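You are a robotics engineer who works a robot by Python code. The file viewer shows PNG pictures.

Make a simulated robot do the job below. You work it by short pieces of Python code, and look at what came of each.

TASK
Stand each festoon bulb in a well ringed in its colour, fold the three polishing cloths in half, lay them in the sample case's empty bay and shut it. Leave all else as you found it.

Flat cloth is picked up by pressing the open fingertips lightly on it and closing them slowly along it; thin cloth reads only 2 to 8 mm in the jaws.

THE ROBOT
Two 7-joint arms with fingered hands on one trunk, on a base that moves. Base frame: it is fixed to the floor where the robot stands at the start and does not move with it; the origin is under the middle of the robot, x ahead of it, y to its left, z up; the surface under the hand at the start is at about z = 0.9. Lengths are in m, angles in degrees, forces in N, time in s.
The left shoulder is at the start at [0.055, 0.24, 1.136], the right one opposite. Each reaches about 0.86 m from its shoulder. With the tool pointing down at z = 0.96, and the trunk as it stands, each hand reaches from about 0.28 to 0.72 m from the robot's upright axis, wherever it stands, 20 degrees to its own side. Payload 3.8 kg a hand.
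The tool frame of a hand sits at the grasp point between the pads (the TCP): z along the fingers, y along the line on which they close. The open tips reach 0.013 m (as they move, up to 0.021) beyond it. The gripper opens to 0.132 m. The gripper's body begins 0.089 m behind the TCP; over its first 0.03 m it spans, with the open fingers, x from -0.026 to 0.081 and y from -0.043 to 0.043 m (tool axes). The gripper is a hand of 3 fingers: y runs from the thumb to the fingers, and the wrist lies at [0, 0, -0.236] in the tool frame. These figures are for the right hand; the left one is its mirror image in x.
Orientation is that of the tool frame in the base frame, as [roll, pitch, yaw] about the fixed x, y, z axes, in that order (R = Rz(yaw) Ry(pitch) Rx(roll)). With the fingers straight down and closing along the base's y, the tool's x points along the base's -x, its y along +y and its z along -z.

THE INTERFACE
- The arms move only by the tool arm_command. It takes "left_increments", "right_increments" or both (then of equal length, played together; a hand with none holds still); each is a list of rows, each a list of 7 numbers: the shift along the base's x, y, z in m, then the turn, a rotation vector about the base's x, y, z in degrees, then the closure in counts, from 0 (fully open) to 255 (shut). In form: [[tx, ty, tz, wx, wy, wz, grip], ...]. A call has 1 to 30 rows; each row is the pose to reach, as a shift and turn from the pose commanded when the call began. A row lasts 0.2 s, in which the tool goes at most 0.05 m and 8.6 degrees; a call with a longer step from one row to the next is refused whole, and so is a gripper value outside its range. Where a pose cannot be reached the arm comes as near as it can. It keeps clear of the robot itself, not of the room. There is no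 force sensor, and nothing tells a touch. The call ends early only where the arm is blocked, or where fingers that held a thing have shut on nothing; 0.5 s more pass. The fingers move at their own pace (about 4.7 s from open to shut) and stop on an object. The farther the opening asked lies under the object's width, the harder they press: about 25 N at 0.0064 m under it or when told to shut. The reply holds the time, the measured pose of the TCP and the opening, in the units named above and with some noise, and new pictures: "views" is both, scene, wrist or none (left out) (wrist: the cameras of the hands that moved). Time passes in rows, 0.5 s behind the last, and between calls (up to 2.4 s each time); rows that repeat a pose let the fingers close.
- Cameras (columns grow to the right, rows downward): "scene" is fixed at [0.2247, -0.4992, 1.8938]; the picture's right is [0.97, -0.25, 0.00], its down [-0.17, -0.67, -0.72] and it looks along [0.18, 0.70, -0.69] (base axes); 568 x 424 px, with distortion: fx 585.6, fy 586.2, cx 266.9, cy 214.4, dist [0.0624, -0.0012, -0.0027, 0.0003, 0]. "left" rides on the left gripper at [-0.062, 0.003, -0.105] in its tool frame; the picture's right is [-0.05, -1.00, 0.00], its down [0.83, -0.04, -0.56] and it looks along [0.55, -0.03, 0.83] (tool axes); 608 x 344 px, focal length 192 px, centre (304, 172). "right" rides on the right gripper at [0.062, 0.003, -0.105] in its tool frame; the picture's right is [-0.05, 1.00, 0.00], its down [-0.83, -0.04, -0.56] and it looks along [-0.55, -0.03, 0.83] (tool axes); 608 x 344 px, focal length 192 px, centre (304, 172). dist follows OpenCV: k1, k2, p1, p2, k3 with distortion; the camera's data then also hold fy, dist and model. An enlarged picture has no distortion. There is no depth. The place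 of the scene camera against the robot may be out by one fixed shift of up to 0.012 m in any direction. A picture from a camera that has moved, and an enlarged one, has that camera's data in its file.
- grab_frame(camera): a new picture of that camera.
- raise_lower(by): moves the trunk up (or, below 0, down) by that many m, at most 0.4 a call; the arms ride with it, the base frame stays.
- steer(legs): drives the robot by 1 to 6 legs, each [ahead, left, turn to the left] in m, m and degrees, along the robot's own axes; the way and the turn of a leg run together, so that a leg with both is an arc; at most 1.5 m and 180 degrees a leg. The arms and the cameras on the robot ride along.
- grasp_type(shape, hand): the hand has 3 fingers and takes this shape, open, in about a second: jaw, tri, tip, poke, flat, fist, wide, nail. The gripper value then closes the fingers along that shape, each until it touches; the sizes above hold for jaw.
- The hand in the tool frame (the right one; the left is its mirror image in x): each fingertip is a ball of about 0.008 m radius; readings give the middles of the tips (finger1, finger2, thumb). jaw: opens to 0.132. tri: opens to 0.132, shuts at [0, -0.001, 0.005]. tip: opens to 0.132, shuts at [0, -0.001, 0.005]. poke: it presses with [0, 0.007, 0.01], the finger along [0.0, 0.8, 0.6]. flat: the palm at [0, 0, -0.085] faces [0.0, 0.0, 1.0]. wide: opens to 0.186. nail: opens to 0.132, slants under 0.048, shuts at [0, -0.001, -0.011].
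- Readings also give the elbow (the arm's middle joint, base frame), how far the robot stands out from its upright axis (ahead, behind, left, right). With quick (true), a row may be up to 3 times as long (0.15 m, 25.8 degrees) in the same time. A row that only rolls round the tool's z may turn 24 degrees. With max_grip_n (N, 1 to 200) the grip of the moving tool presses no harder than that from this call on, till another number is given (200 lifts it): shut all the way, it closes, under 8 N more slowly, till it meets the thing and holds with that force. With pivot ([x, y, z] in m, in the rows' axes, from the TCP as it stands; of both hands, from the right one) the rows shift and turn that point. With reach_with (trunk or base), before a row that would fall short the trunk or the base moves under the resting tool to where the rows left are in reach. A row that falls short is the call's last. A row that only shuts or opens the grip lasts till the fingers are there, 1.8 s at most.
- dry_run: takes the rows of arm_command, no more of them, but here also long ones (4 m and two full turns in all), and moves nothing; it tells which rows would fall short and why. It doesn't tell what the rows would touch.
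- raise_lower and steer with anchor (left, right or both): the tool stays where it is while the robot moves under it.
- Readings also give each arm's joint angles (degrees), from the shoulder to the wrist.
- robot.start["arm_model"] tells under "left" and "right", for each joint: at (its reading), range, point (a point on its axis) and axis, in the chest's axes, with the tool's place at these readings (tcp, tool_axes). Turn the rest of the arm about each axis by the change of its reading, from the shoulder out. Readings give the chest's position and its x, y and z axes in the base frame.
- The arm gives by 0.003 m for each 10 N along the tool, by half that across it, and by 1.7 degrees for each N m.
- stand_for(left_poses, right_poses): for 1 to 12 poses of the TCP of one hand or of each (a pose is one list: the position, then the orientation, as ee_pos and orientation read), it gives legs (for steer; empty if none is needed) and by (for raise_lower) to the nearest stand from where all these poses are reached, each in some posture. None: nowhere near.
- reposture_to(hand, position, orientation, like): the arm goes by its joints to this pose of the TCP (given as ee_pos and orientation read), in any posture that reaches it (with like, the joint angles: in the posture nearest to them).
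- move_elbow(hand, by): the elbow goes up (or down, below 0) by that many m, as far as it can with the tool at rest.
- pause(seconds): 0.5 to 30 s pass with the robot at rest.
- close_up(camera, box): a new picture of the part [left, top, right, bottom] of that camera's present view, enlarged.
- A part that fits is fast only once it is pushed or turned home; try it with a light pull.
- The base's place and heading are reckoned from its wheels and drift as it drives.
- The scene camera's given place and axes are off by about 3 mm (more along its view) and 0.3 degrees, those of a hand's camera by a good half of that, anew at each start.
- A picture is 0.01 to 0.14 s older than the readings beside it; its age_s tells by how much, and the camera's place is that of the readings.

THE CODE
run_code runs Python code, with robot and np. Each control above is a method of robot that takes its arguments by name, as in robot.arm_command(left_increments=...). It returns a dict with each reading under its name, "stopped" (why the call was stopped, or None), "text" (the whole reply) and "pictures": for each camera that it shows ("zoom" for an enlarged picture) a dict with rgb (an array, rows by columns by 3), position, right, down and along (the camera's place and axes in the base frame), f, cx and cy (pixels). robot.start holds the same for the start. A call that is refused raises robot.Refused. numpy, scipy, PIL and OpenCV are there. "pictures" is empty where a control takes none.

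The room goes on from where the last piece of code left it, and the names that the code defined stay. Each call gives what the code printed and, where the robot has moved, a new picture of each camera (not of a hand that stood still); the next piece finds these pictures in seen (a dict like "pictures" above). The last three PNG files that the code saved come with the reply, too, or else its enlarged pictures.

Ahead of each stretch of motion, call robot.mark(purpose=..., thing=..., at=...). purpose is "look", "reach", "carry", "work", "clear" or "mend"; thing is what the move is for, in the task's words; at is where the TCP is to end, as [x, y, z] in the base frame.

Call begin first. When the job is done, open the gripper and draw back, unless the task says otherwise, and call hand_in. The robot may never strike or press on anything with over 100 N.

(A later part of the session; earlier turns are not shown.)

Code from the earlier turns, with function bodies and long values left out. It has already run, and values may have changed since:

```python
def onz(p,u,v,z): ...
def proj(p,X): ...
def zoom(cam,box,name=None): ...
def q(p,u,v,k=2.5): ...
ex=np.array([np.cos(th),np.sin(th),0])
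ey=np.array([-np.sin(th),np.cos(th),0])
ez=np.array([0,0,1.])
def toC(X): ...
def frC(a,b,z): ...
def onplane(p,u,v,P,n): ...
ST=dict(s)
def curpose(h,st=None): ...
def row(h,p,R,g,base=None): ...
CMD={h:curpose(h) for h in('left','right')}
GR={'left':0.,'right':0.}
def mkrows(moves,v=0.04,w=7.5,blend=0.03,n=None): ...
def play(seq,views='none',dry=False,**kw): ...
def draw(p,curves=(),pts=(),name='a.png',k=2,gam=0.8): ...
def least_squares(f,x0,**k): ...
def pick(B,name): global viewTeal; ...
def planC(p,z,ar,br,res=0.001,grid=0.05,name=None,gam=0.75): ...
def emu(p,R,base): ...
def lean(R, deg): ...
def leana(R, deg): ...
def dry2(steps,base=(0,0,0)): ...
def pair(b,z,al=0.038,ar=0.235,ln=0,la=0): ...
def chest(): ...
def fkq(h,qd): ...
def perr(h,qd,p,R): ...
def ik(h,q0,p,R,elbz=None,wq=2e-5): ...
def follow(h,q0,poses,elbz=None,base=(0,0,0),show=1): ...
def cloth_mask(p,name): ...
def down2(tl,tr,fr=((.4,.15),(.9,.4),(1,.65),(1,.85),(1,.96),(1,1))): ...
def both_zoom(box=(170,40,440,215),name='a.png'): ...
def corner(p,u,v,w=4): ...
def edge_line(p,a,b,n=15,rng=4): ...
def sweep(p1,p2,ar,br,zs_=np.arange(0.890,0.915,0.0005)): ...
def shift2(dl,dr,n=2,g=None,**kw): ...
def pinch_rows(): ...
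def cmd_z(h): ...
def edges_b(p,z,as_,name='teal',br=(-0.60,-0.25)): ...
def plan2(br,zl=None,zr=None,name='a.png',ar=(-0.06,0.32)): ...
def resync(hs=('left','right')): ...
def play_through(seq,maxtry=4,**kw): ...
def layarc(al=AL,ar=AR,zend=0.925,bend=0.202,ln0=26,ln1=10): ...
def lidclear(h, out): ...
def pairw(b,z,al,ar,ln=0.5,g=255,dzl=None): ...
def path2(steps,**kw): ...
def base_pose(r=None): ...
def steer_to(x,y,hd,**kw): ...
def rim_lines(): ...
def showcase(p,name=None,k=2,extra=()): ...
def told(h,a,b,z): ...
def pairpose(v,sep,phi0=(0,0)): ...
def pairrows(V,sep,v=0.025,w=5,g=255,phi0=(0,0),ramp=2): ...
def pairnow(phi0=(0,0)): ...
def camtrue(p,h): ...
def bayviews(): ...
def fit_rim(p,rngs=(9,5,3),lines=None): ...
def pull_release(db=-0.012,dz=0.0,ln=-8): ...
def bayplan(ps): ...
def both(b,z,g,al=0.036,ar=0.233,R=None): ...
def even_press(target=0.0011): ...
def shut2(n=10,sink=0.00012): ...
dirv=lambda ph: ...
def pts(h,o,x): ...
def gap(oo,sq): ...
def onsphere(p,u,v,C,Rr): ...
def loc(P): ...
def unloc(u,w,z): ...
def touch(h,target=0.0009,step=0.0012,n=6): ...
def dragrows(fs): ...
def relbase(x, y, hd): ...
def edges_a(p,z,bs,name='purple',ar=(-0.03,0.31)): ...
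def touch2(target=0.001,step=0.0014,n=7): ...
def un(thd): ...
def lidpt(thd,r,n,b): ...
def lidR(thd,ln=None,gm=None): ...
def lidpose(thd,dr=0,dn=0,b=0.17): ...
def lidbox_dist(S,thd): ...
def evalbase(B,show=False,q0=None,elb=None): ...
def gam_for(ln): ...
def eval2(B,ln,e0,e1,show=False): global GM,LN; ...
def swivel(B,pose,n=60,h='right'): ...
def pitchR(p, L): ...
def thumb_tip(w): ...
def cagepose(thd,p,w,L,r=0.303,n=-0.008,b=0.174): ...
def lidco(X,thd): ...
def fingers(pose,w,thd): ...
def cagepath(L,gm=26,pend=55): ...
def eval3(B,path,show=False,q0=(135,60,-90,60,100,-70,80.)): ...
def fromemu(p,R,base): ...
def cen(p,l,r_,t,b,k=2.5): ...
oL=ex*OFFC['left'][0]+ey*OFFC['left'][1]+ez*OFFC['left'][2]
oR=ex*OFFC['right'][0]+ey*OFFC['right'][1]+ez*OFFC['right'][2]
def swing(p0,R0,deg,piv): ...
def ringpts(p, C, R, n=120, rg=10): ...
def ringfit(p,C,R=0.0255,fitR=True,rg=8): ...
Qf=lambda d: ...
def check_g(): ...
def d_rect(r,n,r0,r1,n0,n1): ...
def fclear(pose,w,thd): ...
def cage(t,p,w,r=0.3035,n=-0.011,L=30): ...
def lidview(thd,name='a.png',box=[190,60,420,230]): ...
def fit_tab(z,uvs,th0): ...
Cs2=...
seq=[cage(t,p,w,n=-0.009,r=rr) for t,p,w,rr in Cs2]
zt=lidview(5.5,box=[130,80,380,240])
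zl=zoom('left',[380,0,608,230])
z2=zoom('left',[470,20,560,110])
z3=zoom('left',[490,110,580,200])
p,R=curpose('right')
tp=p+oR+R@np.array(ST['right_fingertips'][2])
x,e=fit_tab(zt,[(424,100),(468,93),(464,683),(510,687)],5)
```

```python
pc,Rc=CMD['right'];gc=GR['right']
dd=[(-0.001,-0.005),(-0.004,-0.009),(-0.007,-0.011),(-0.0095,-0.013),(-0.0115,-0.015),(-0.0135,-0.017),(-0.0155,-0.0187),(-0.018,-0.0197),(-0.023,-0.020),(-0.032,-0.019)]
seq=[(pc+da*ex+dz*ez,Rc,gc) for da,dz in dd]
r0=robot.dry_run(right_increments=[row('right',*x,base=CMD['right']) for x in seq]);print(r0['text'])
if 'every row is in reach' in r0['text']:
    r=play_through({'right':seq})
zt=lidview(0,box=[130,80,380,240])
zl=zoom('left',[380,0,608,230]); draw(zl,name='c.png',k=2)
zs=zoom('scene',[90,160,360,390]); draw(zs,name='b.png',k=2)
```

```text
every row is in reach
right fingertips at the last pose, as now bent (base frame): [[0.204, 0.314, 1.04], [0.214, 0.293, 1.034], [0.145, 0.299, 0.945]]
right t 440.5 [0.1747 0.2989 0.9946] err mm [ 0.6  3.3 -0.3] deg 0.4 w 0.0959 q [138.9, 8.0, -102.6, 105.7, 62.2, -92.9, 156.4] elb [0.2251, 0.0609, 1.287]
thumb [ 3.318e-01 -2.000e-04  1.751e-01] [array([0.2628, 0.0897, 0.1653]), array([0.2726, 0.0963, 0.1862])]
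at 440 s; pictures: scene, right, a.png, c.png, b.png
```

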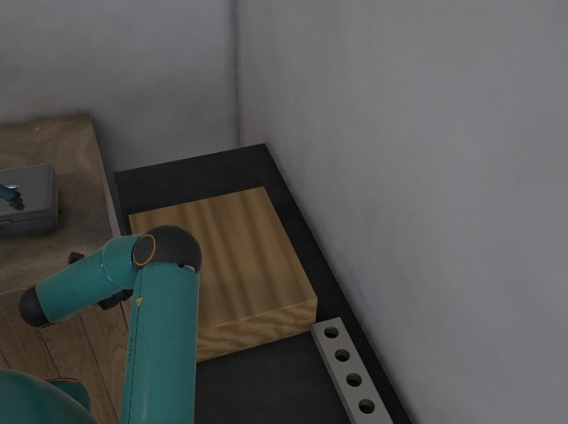

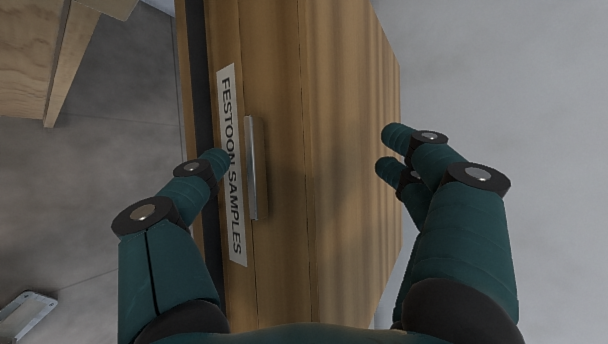

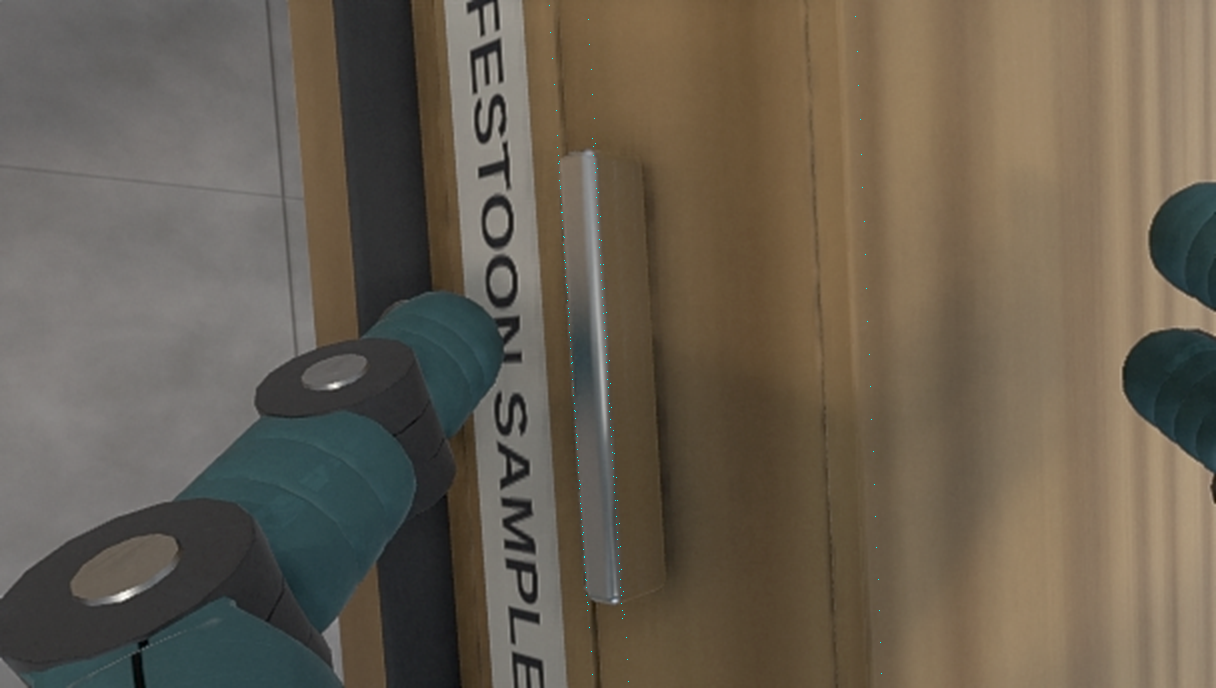

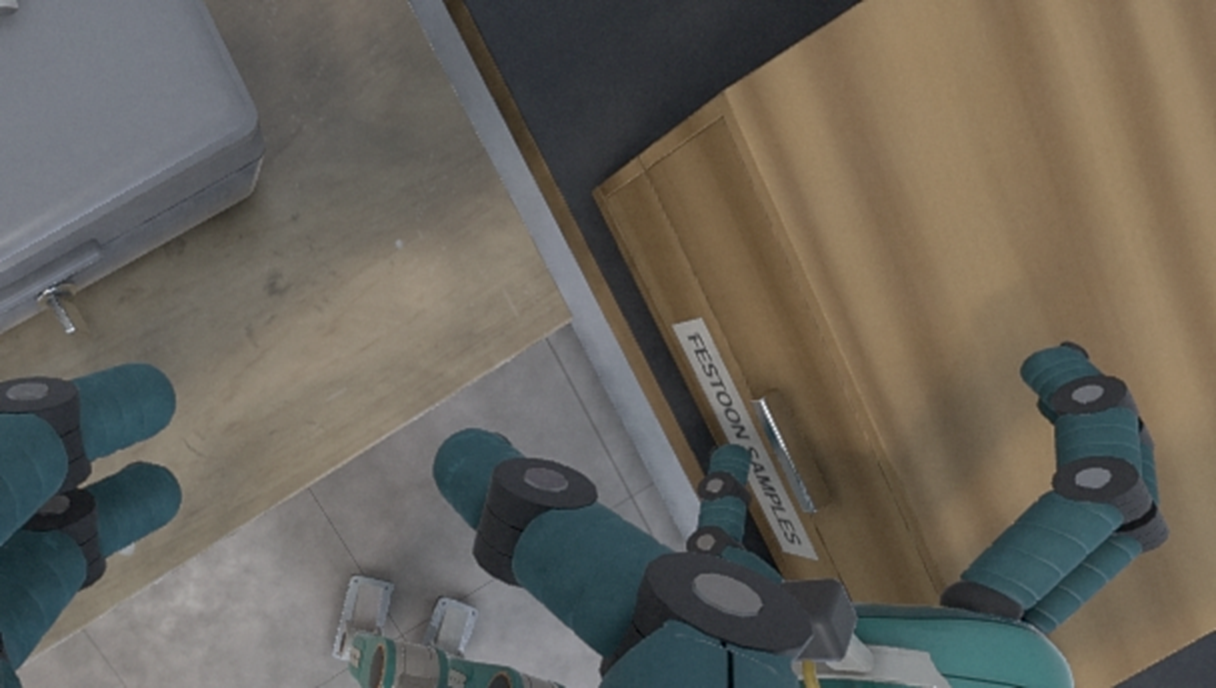

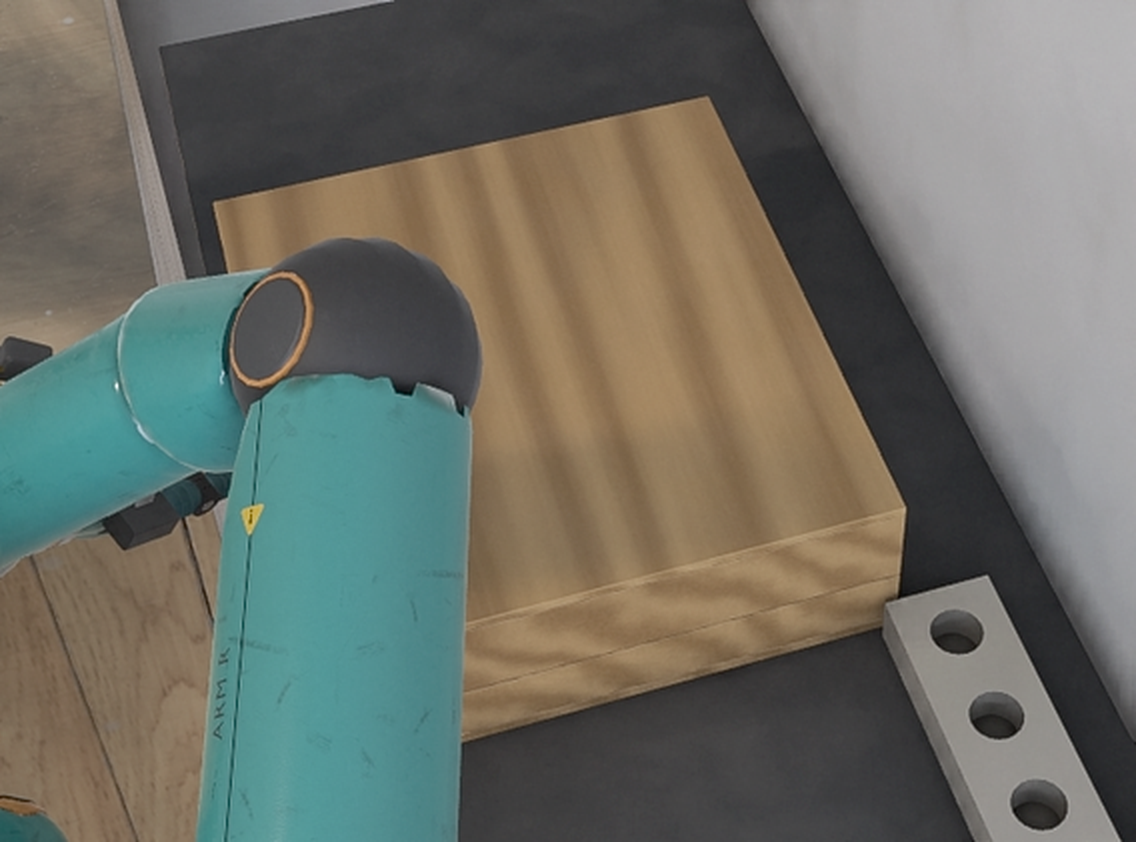

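```python
pc,Rc=CMD['right'];gc=GR['right']
pe=pc-0.045*ex-0.055*ey+0.14*ez;Re=pitchR(42,26)
robot.mark(purpose='clear',thing='sample case',at=list(map(float,pe)))
pl_,Rl_=CMD['left']
s=mkrows({'right':[(pc-0.025*ex-0.008*ey+0.025*ez,Rc,gc*0.7),(pe,Re,0)]},v=0.028,w=5,blend=0.02)
n=len(s['right'])
s['left']=[(pl_,Rl_,max(0.,GR['left']*(1-(i+1)/n))) for i in range(n)]
r0=play(s,dry=True)
if 'every row is in reach' in r0['text']:
    r=play_through(s)
print(ST['left_gripper_width'],ST['right_gripper_width'])
sc=robot.grab_frame(camera='scene')['pictures']['scene']; draw(sc,name='a.png',k=2)
draw(robot.start['pictures']['scene'],name='b.png',k=2)
pr=robot.grab_frame(camera='right')['pictures']['right'];draw(pr,name='c.png',k=2)
```

```text
9 rows: every row is in reach
left fingertips at the last pose, as now bent (base frame): [[-0.084, 0.459, 1.13], [-0.095, 0.441, 1.12], [-0.027, 0.412, 1.126]]
right fingertips at the last pose, as now bent (base frame): [[0.173, 0.257, 1.171], [0.181, 0.236, 1.163], [0.093, 0.24, 1.093]]
right t 442.8 [0.1327 0.2413 1.1341] err mm [ 0.2  3.3 -0.8] deg 0.1 w 0.1311 q [147.9, 22.9, -80.6, 110.1, 84.9, -97.6, 148.3] elb [0.2549, -0.001, 1.3669]
left t 442.8 [-0.0597  0.4292  1.1293] err mm [ 0.2  2.5 -1.7] deg 0.3 w 0.1316 q [128.1, 115.4, -77.2, 131.2, -77.8, 92.2, -32.4] elb [-0.3958, 0.333, 1.251]
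0.1316 0.1311
at 443 s; pictures: scene, right, left, a.png, b.png, c.png
```

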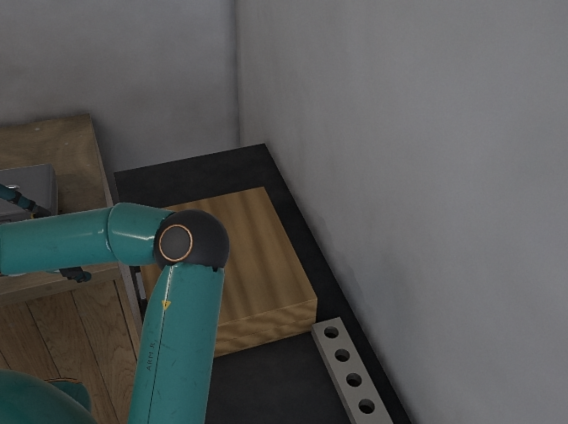

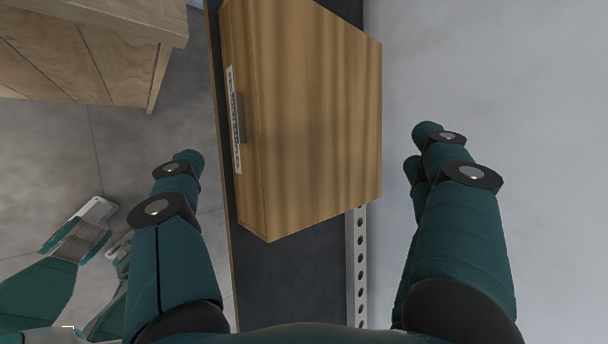

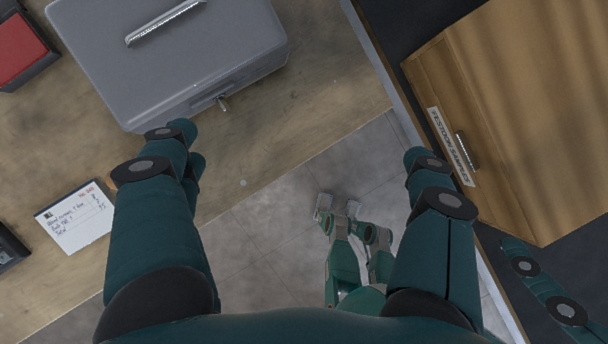

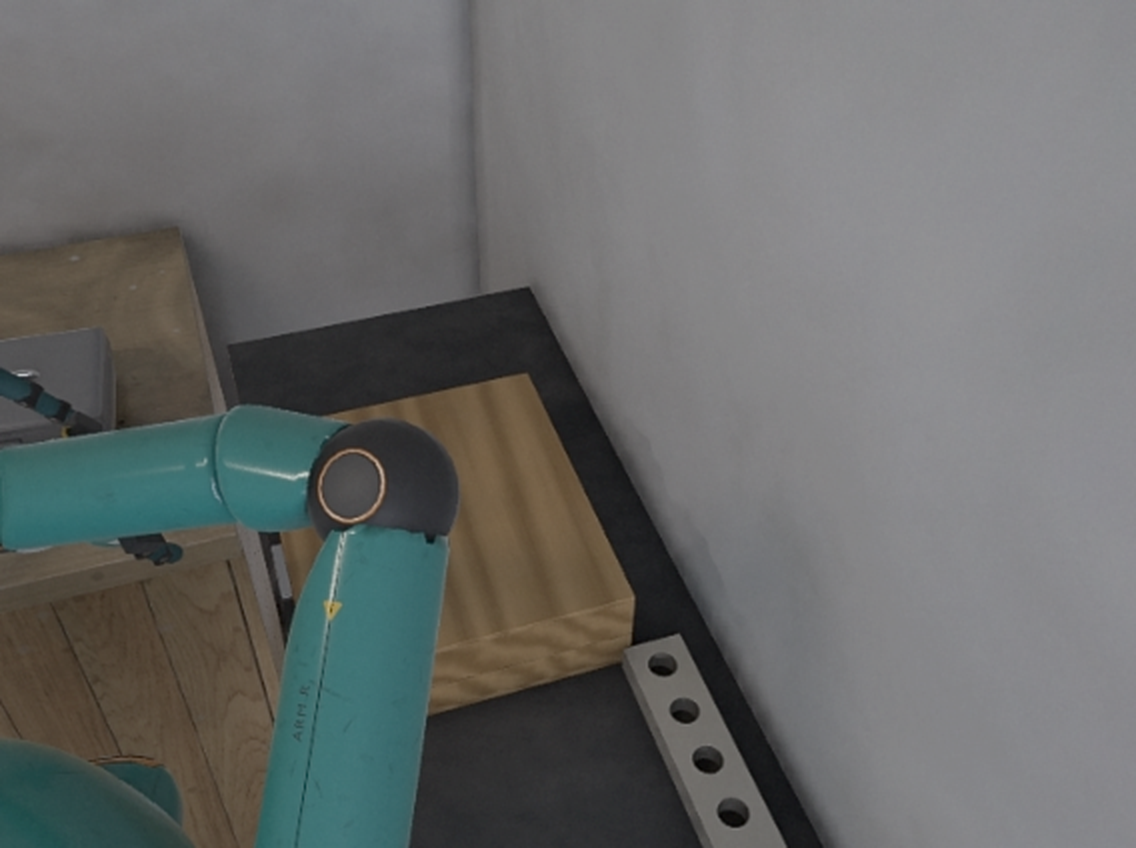

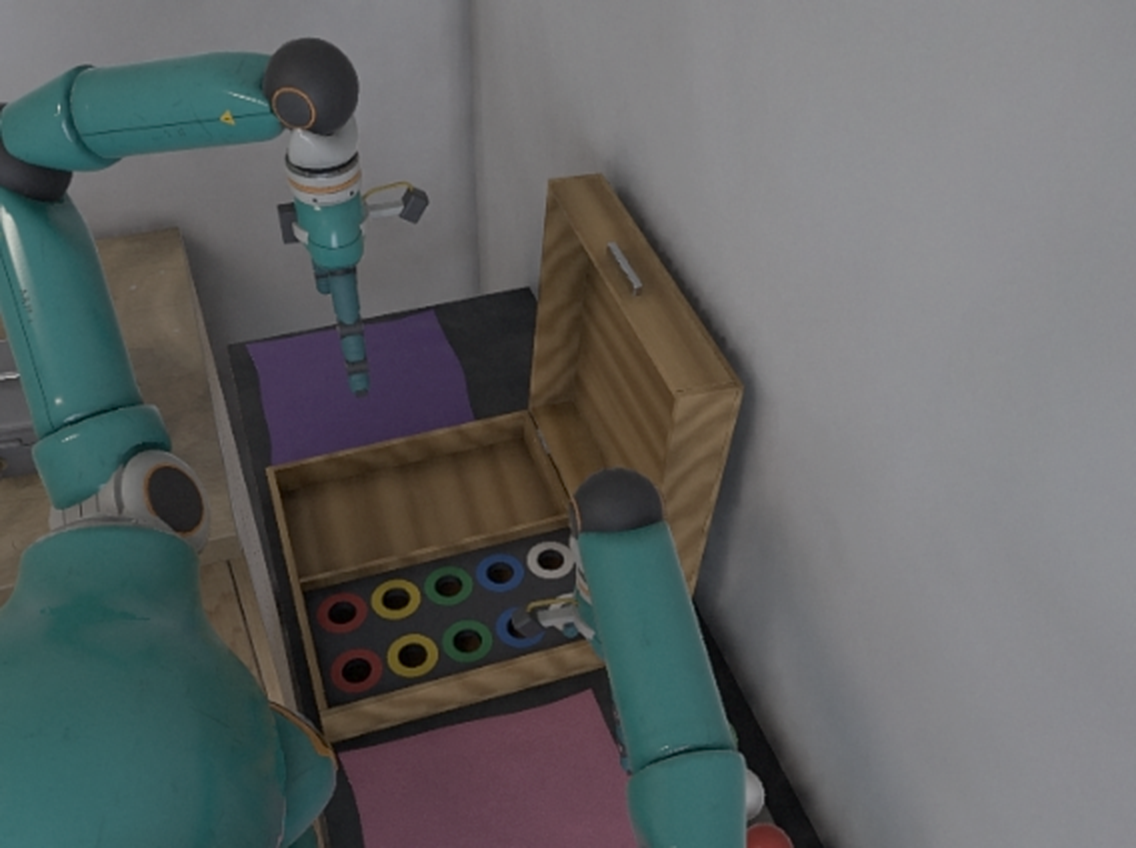

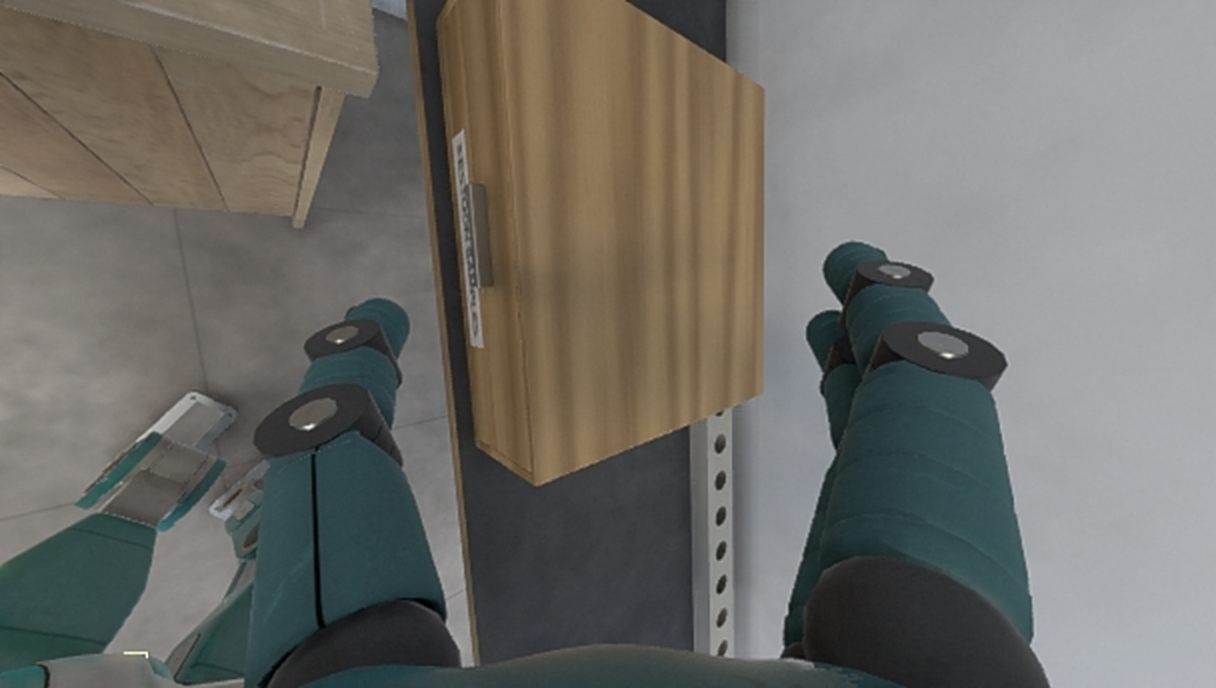

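Request:
hand_in()

```text
Handed in.
```

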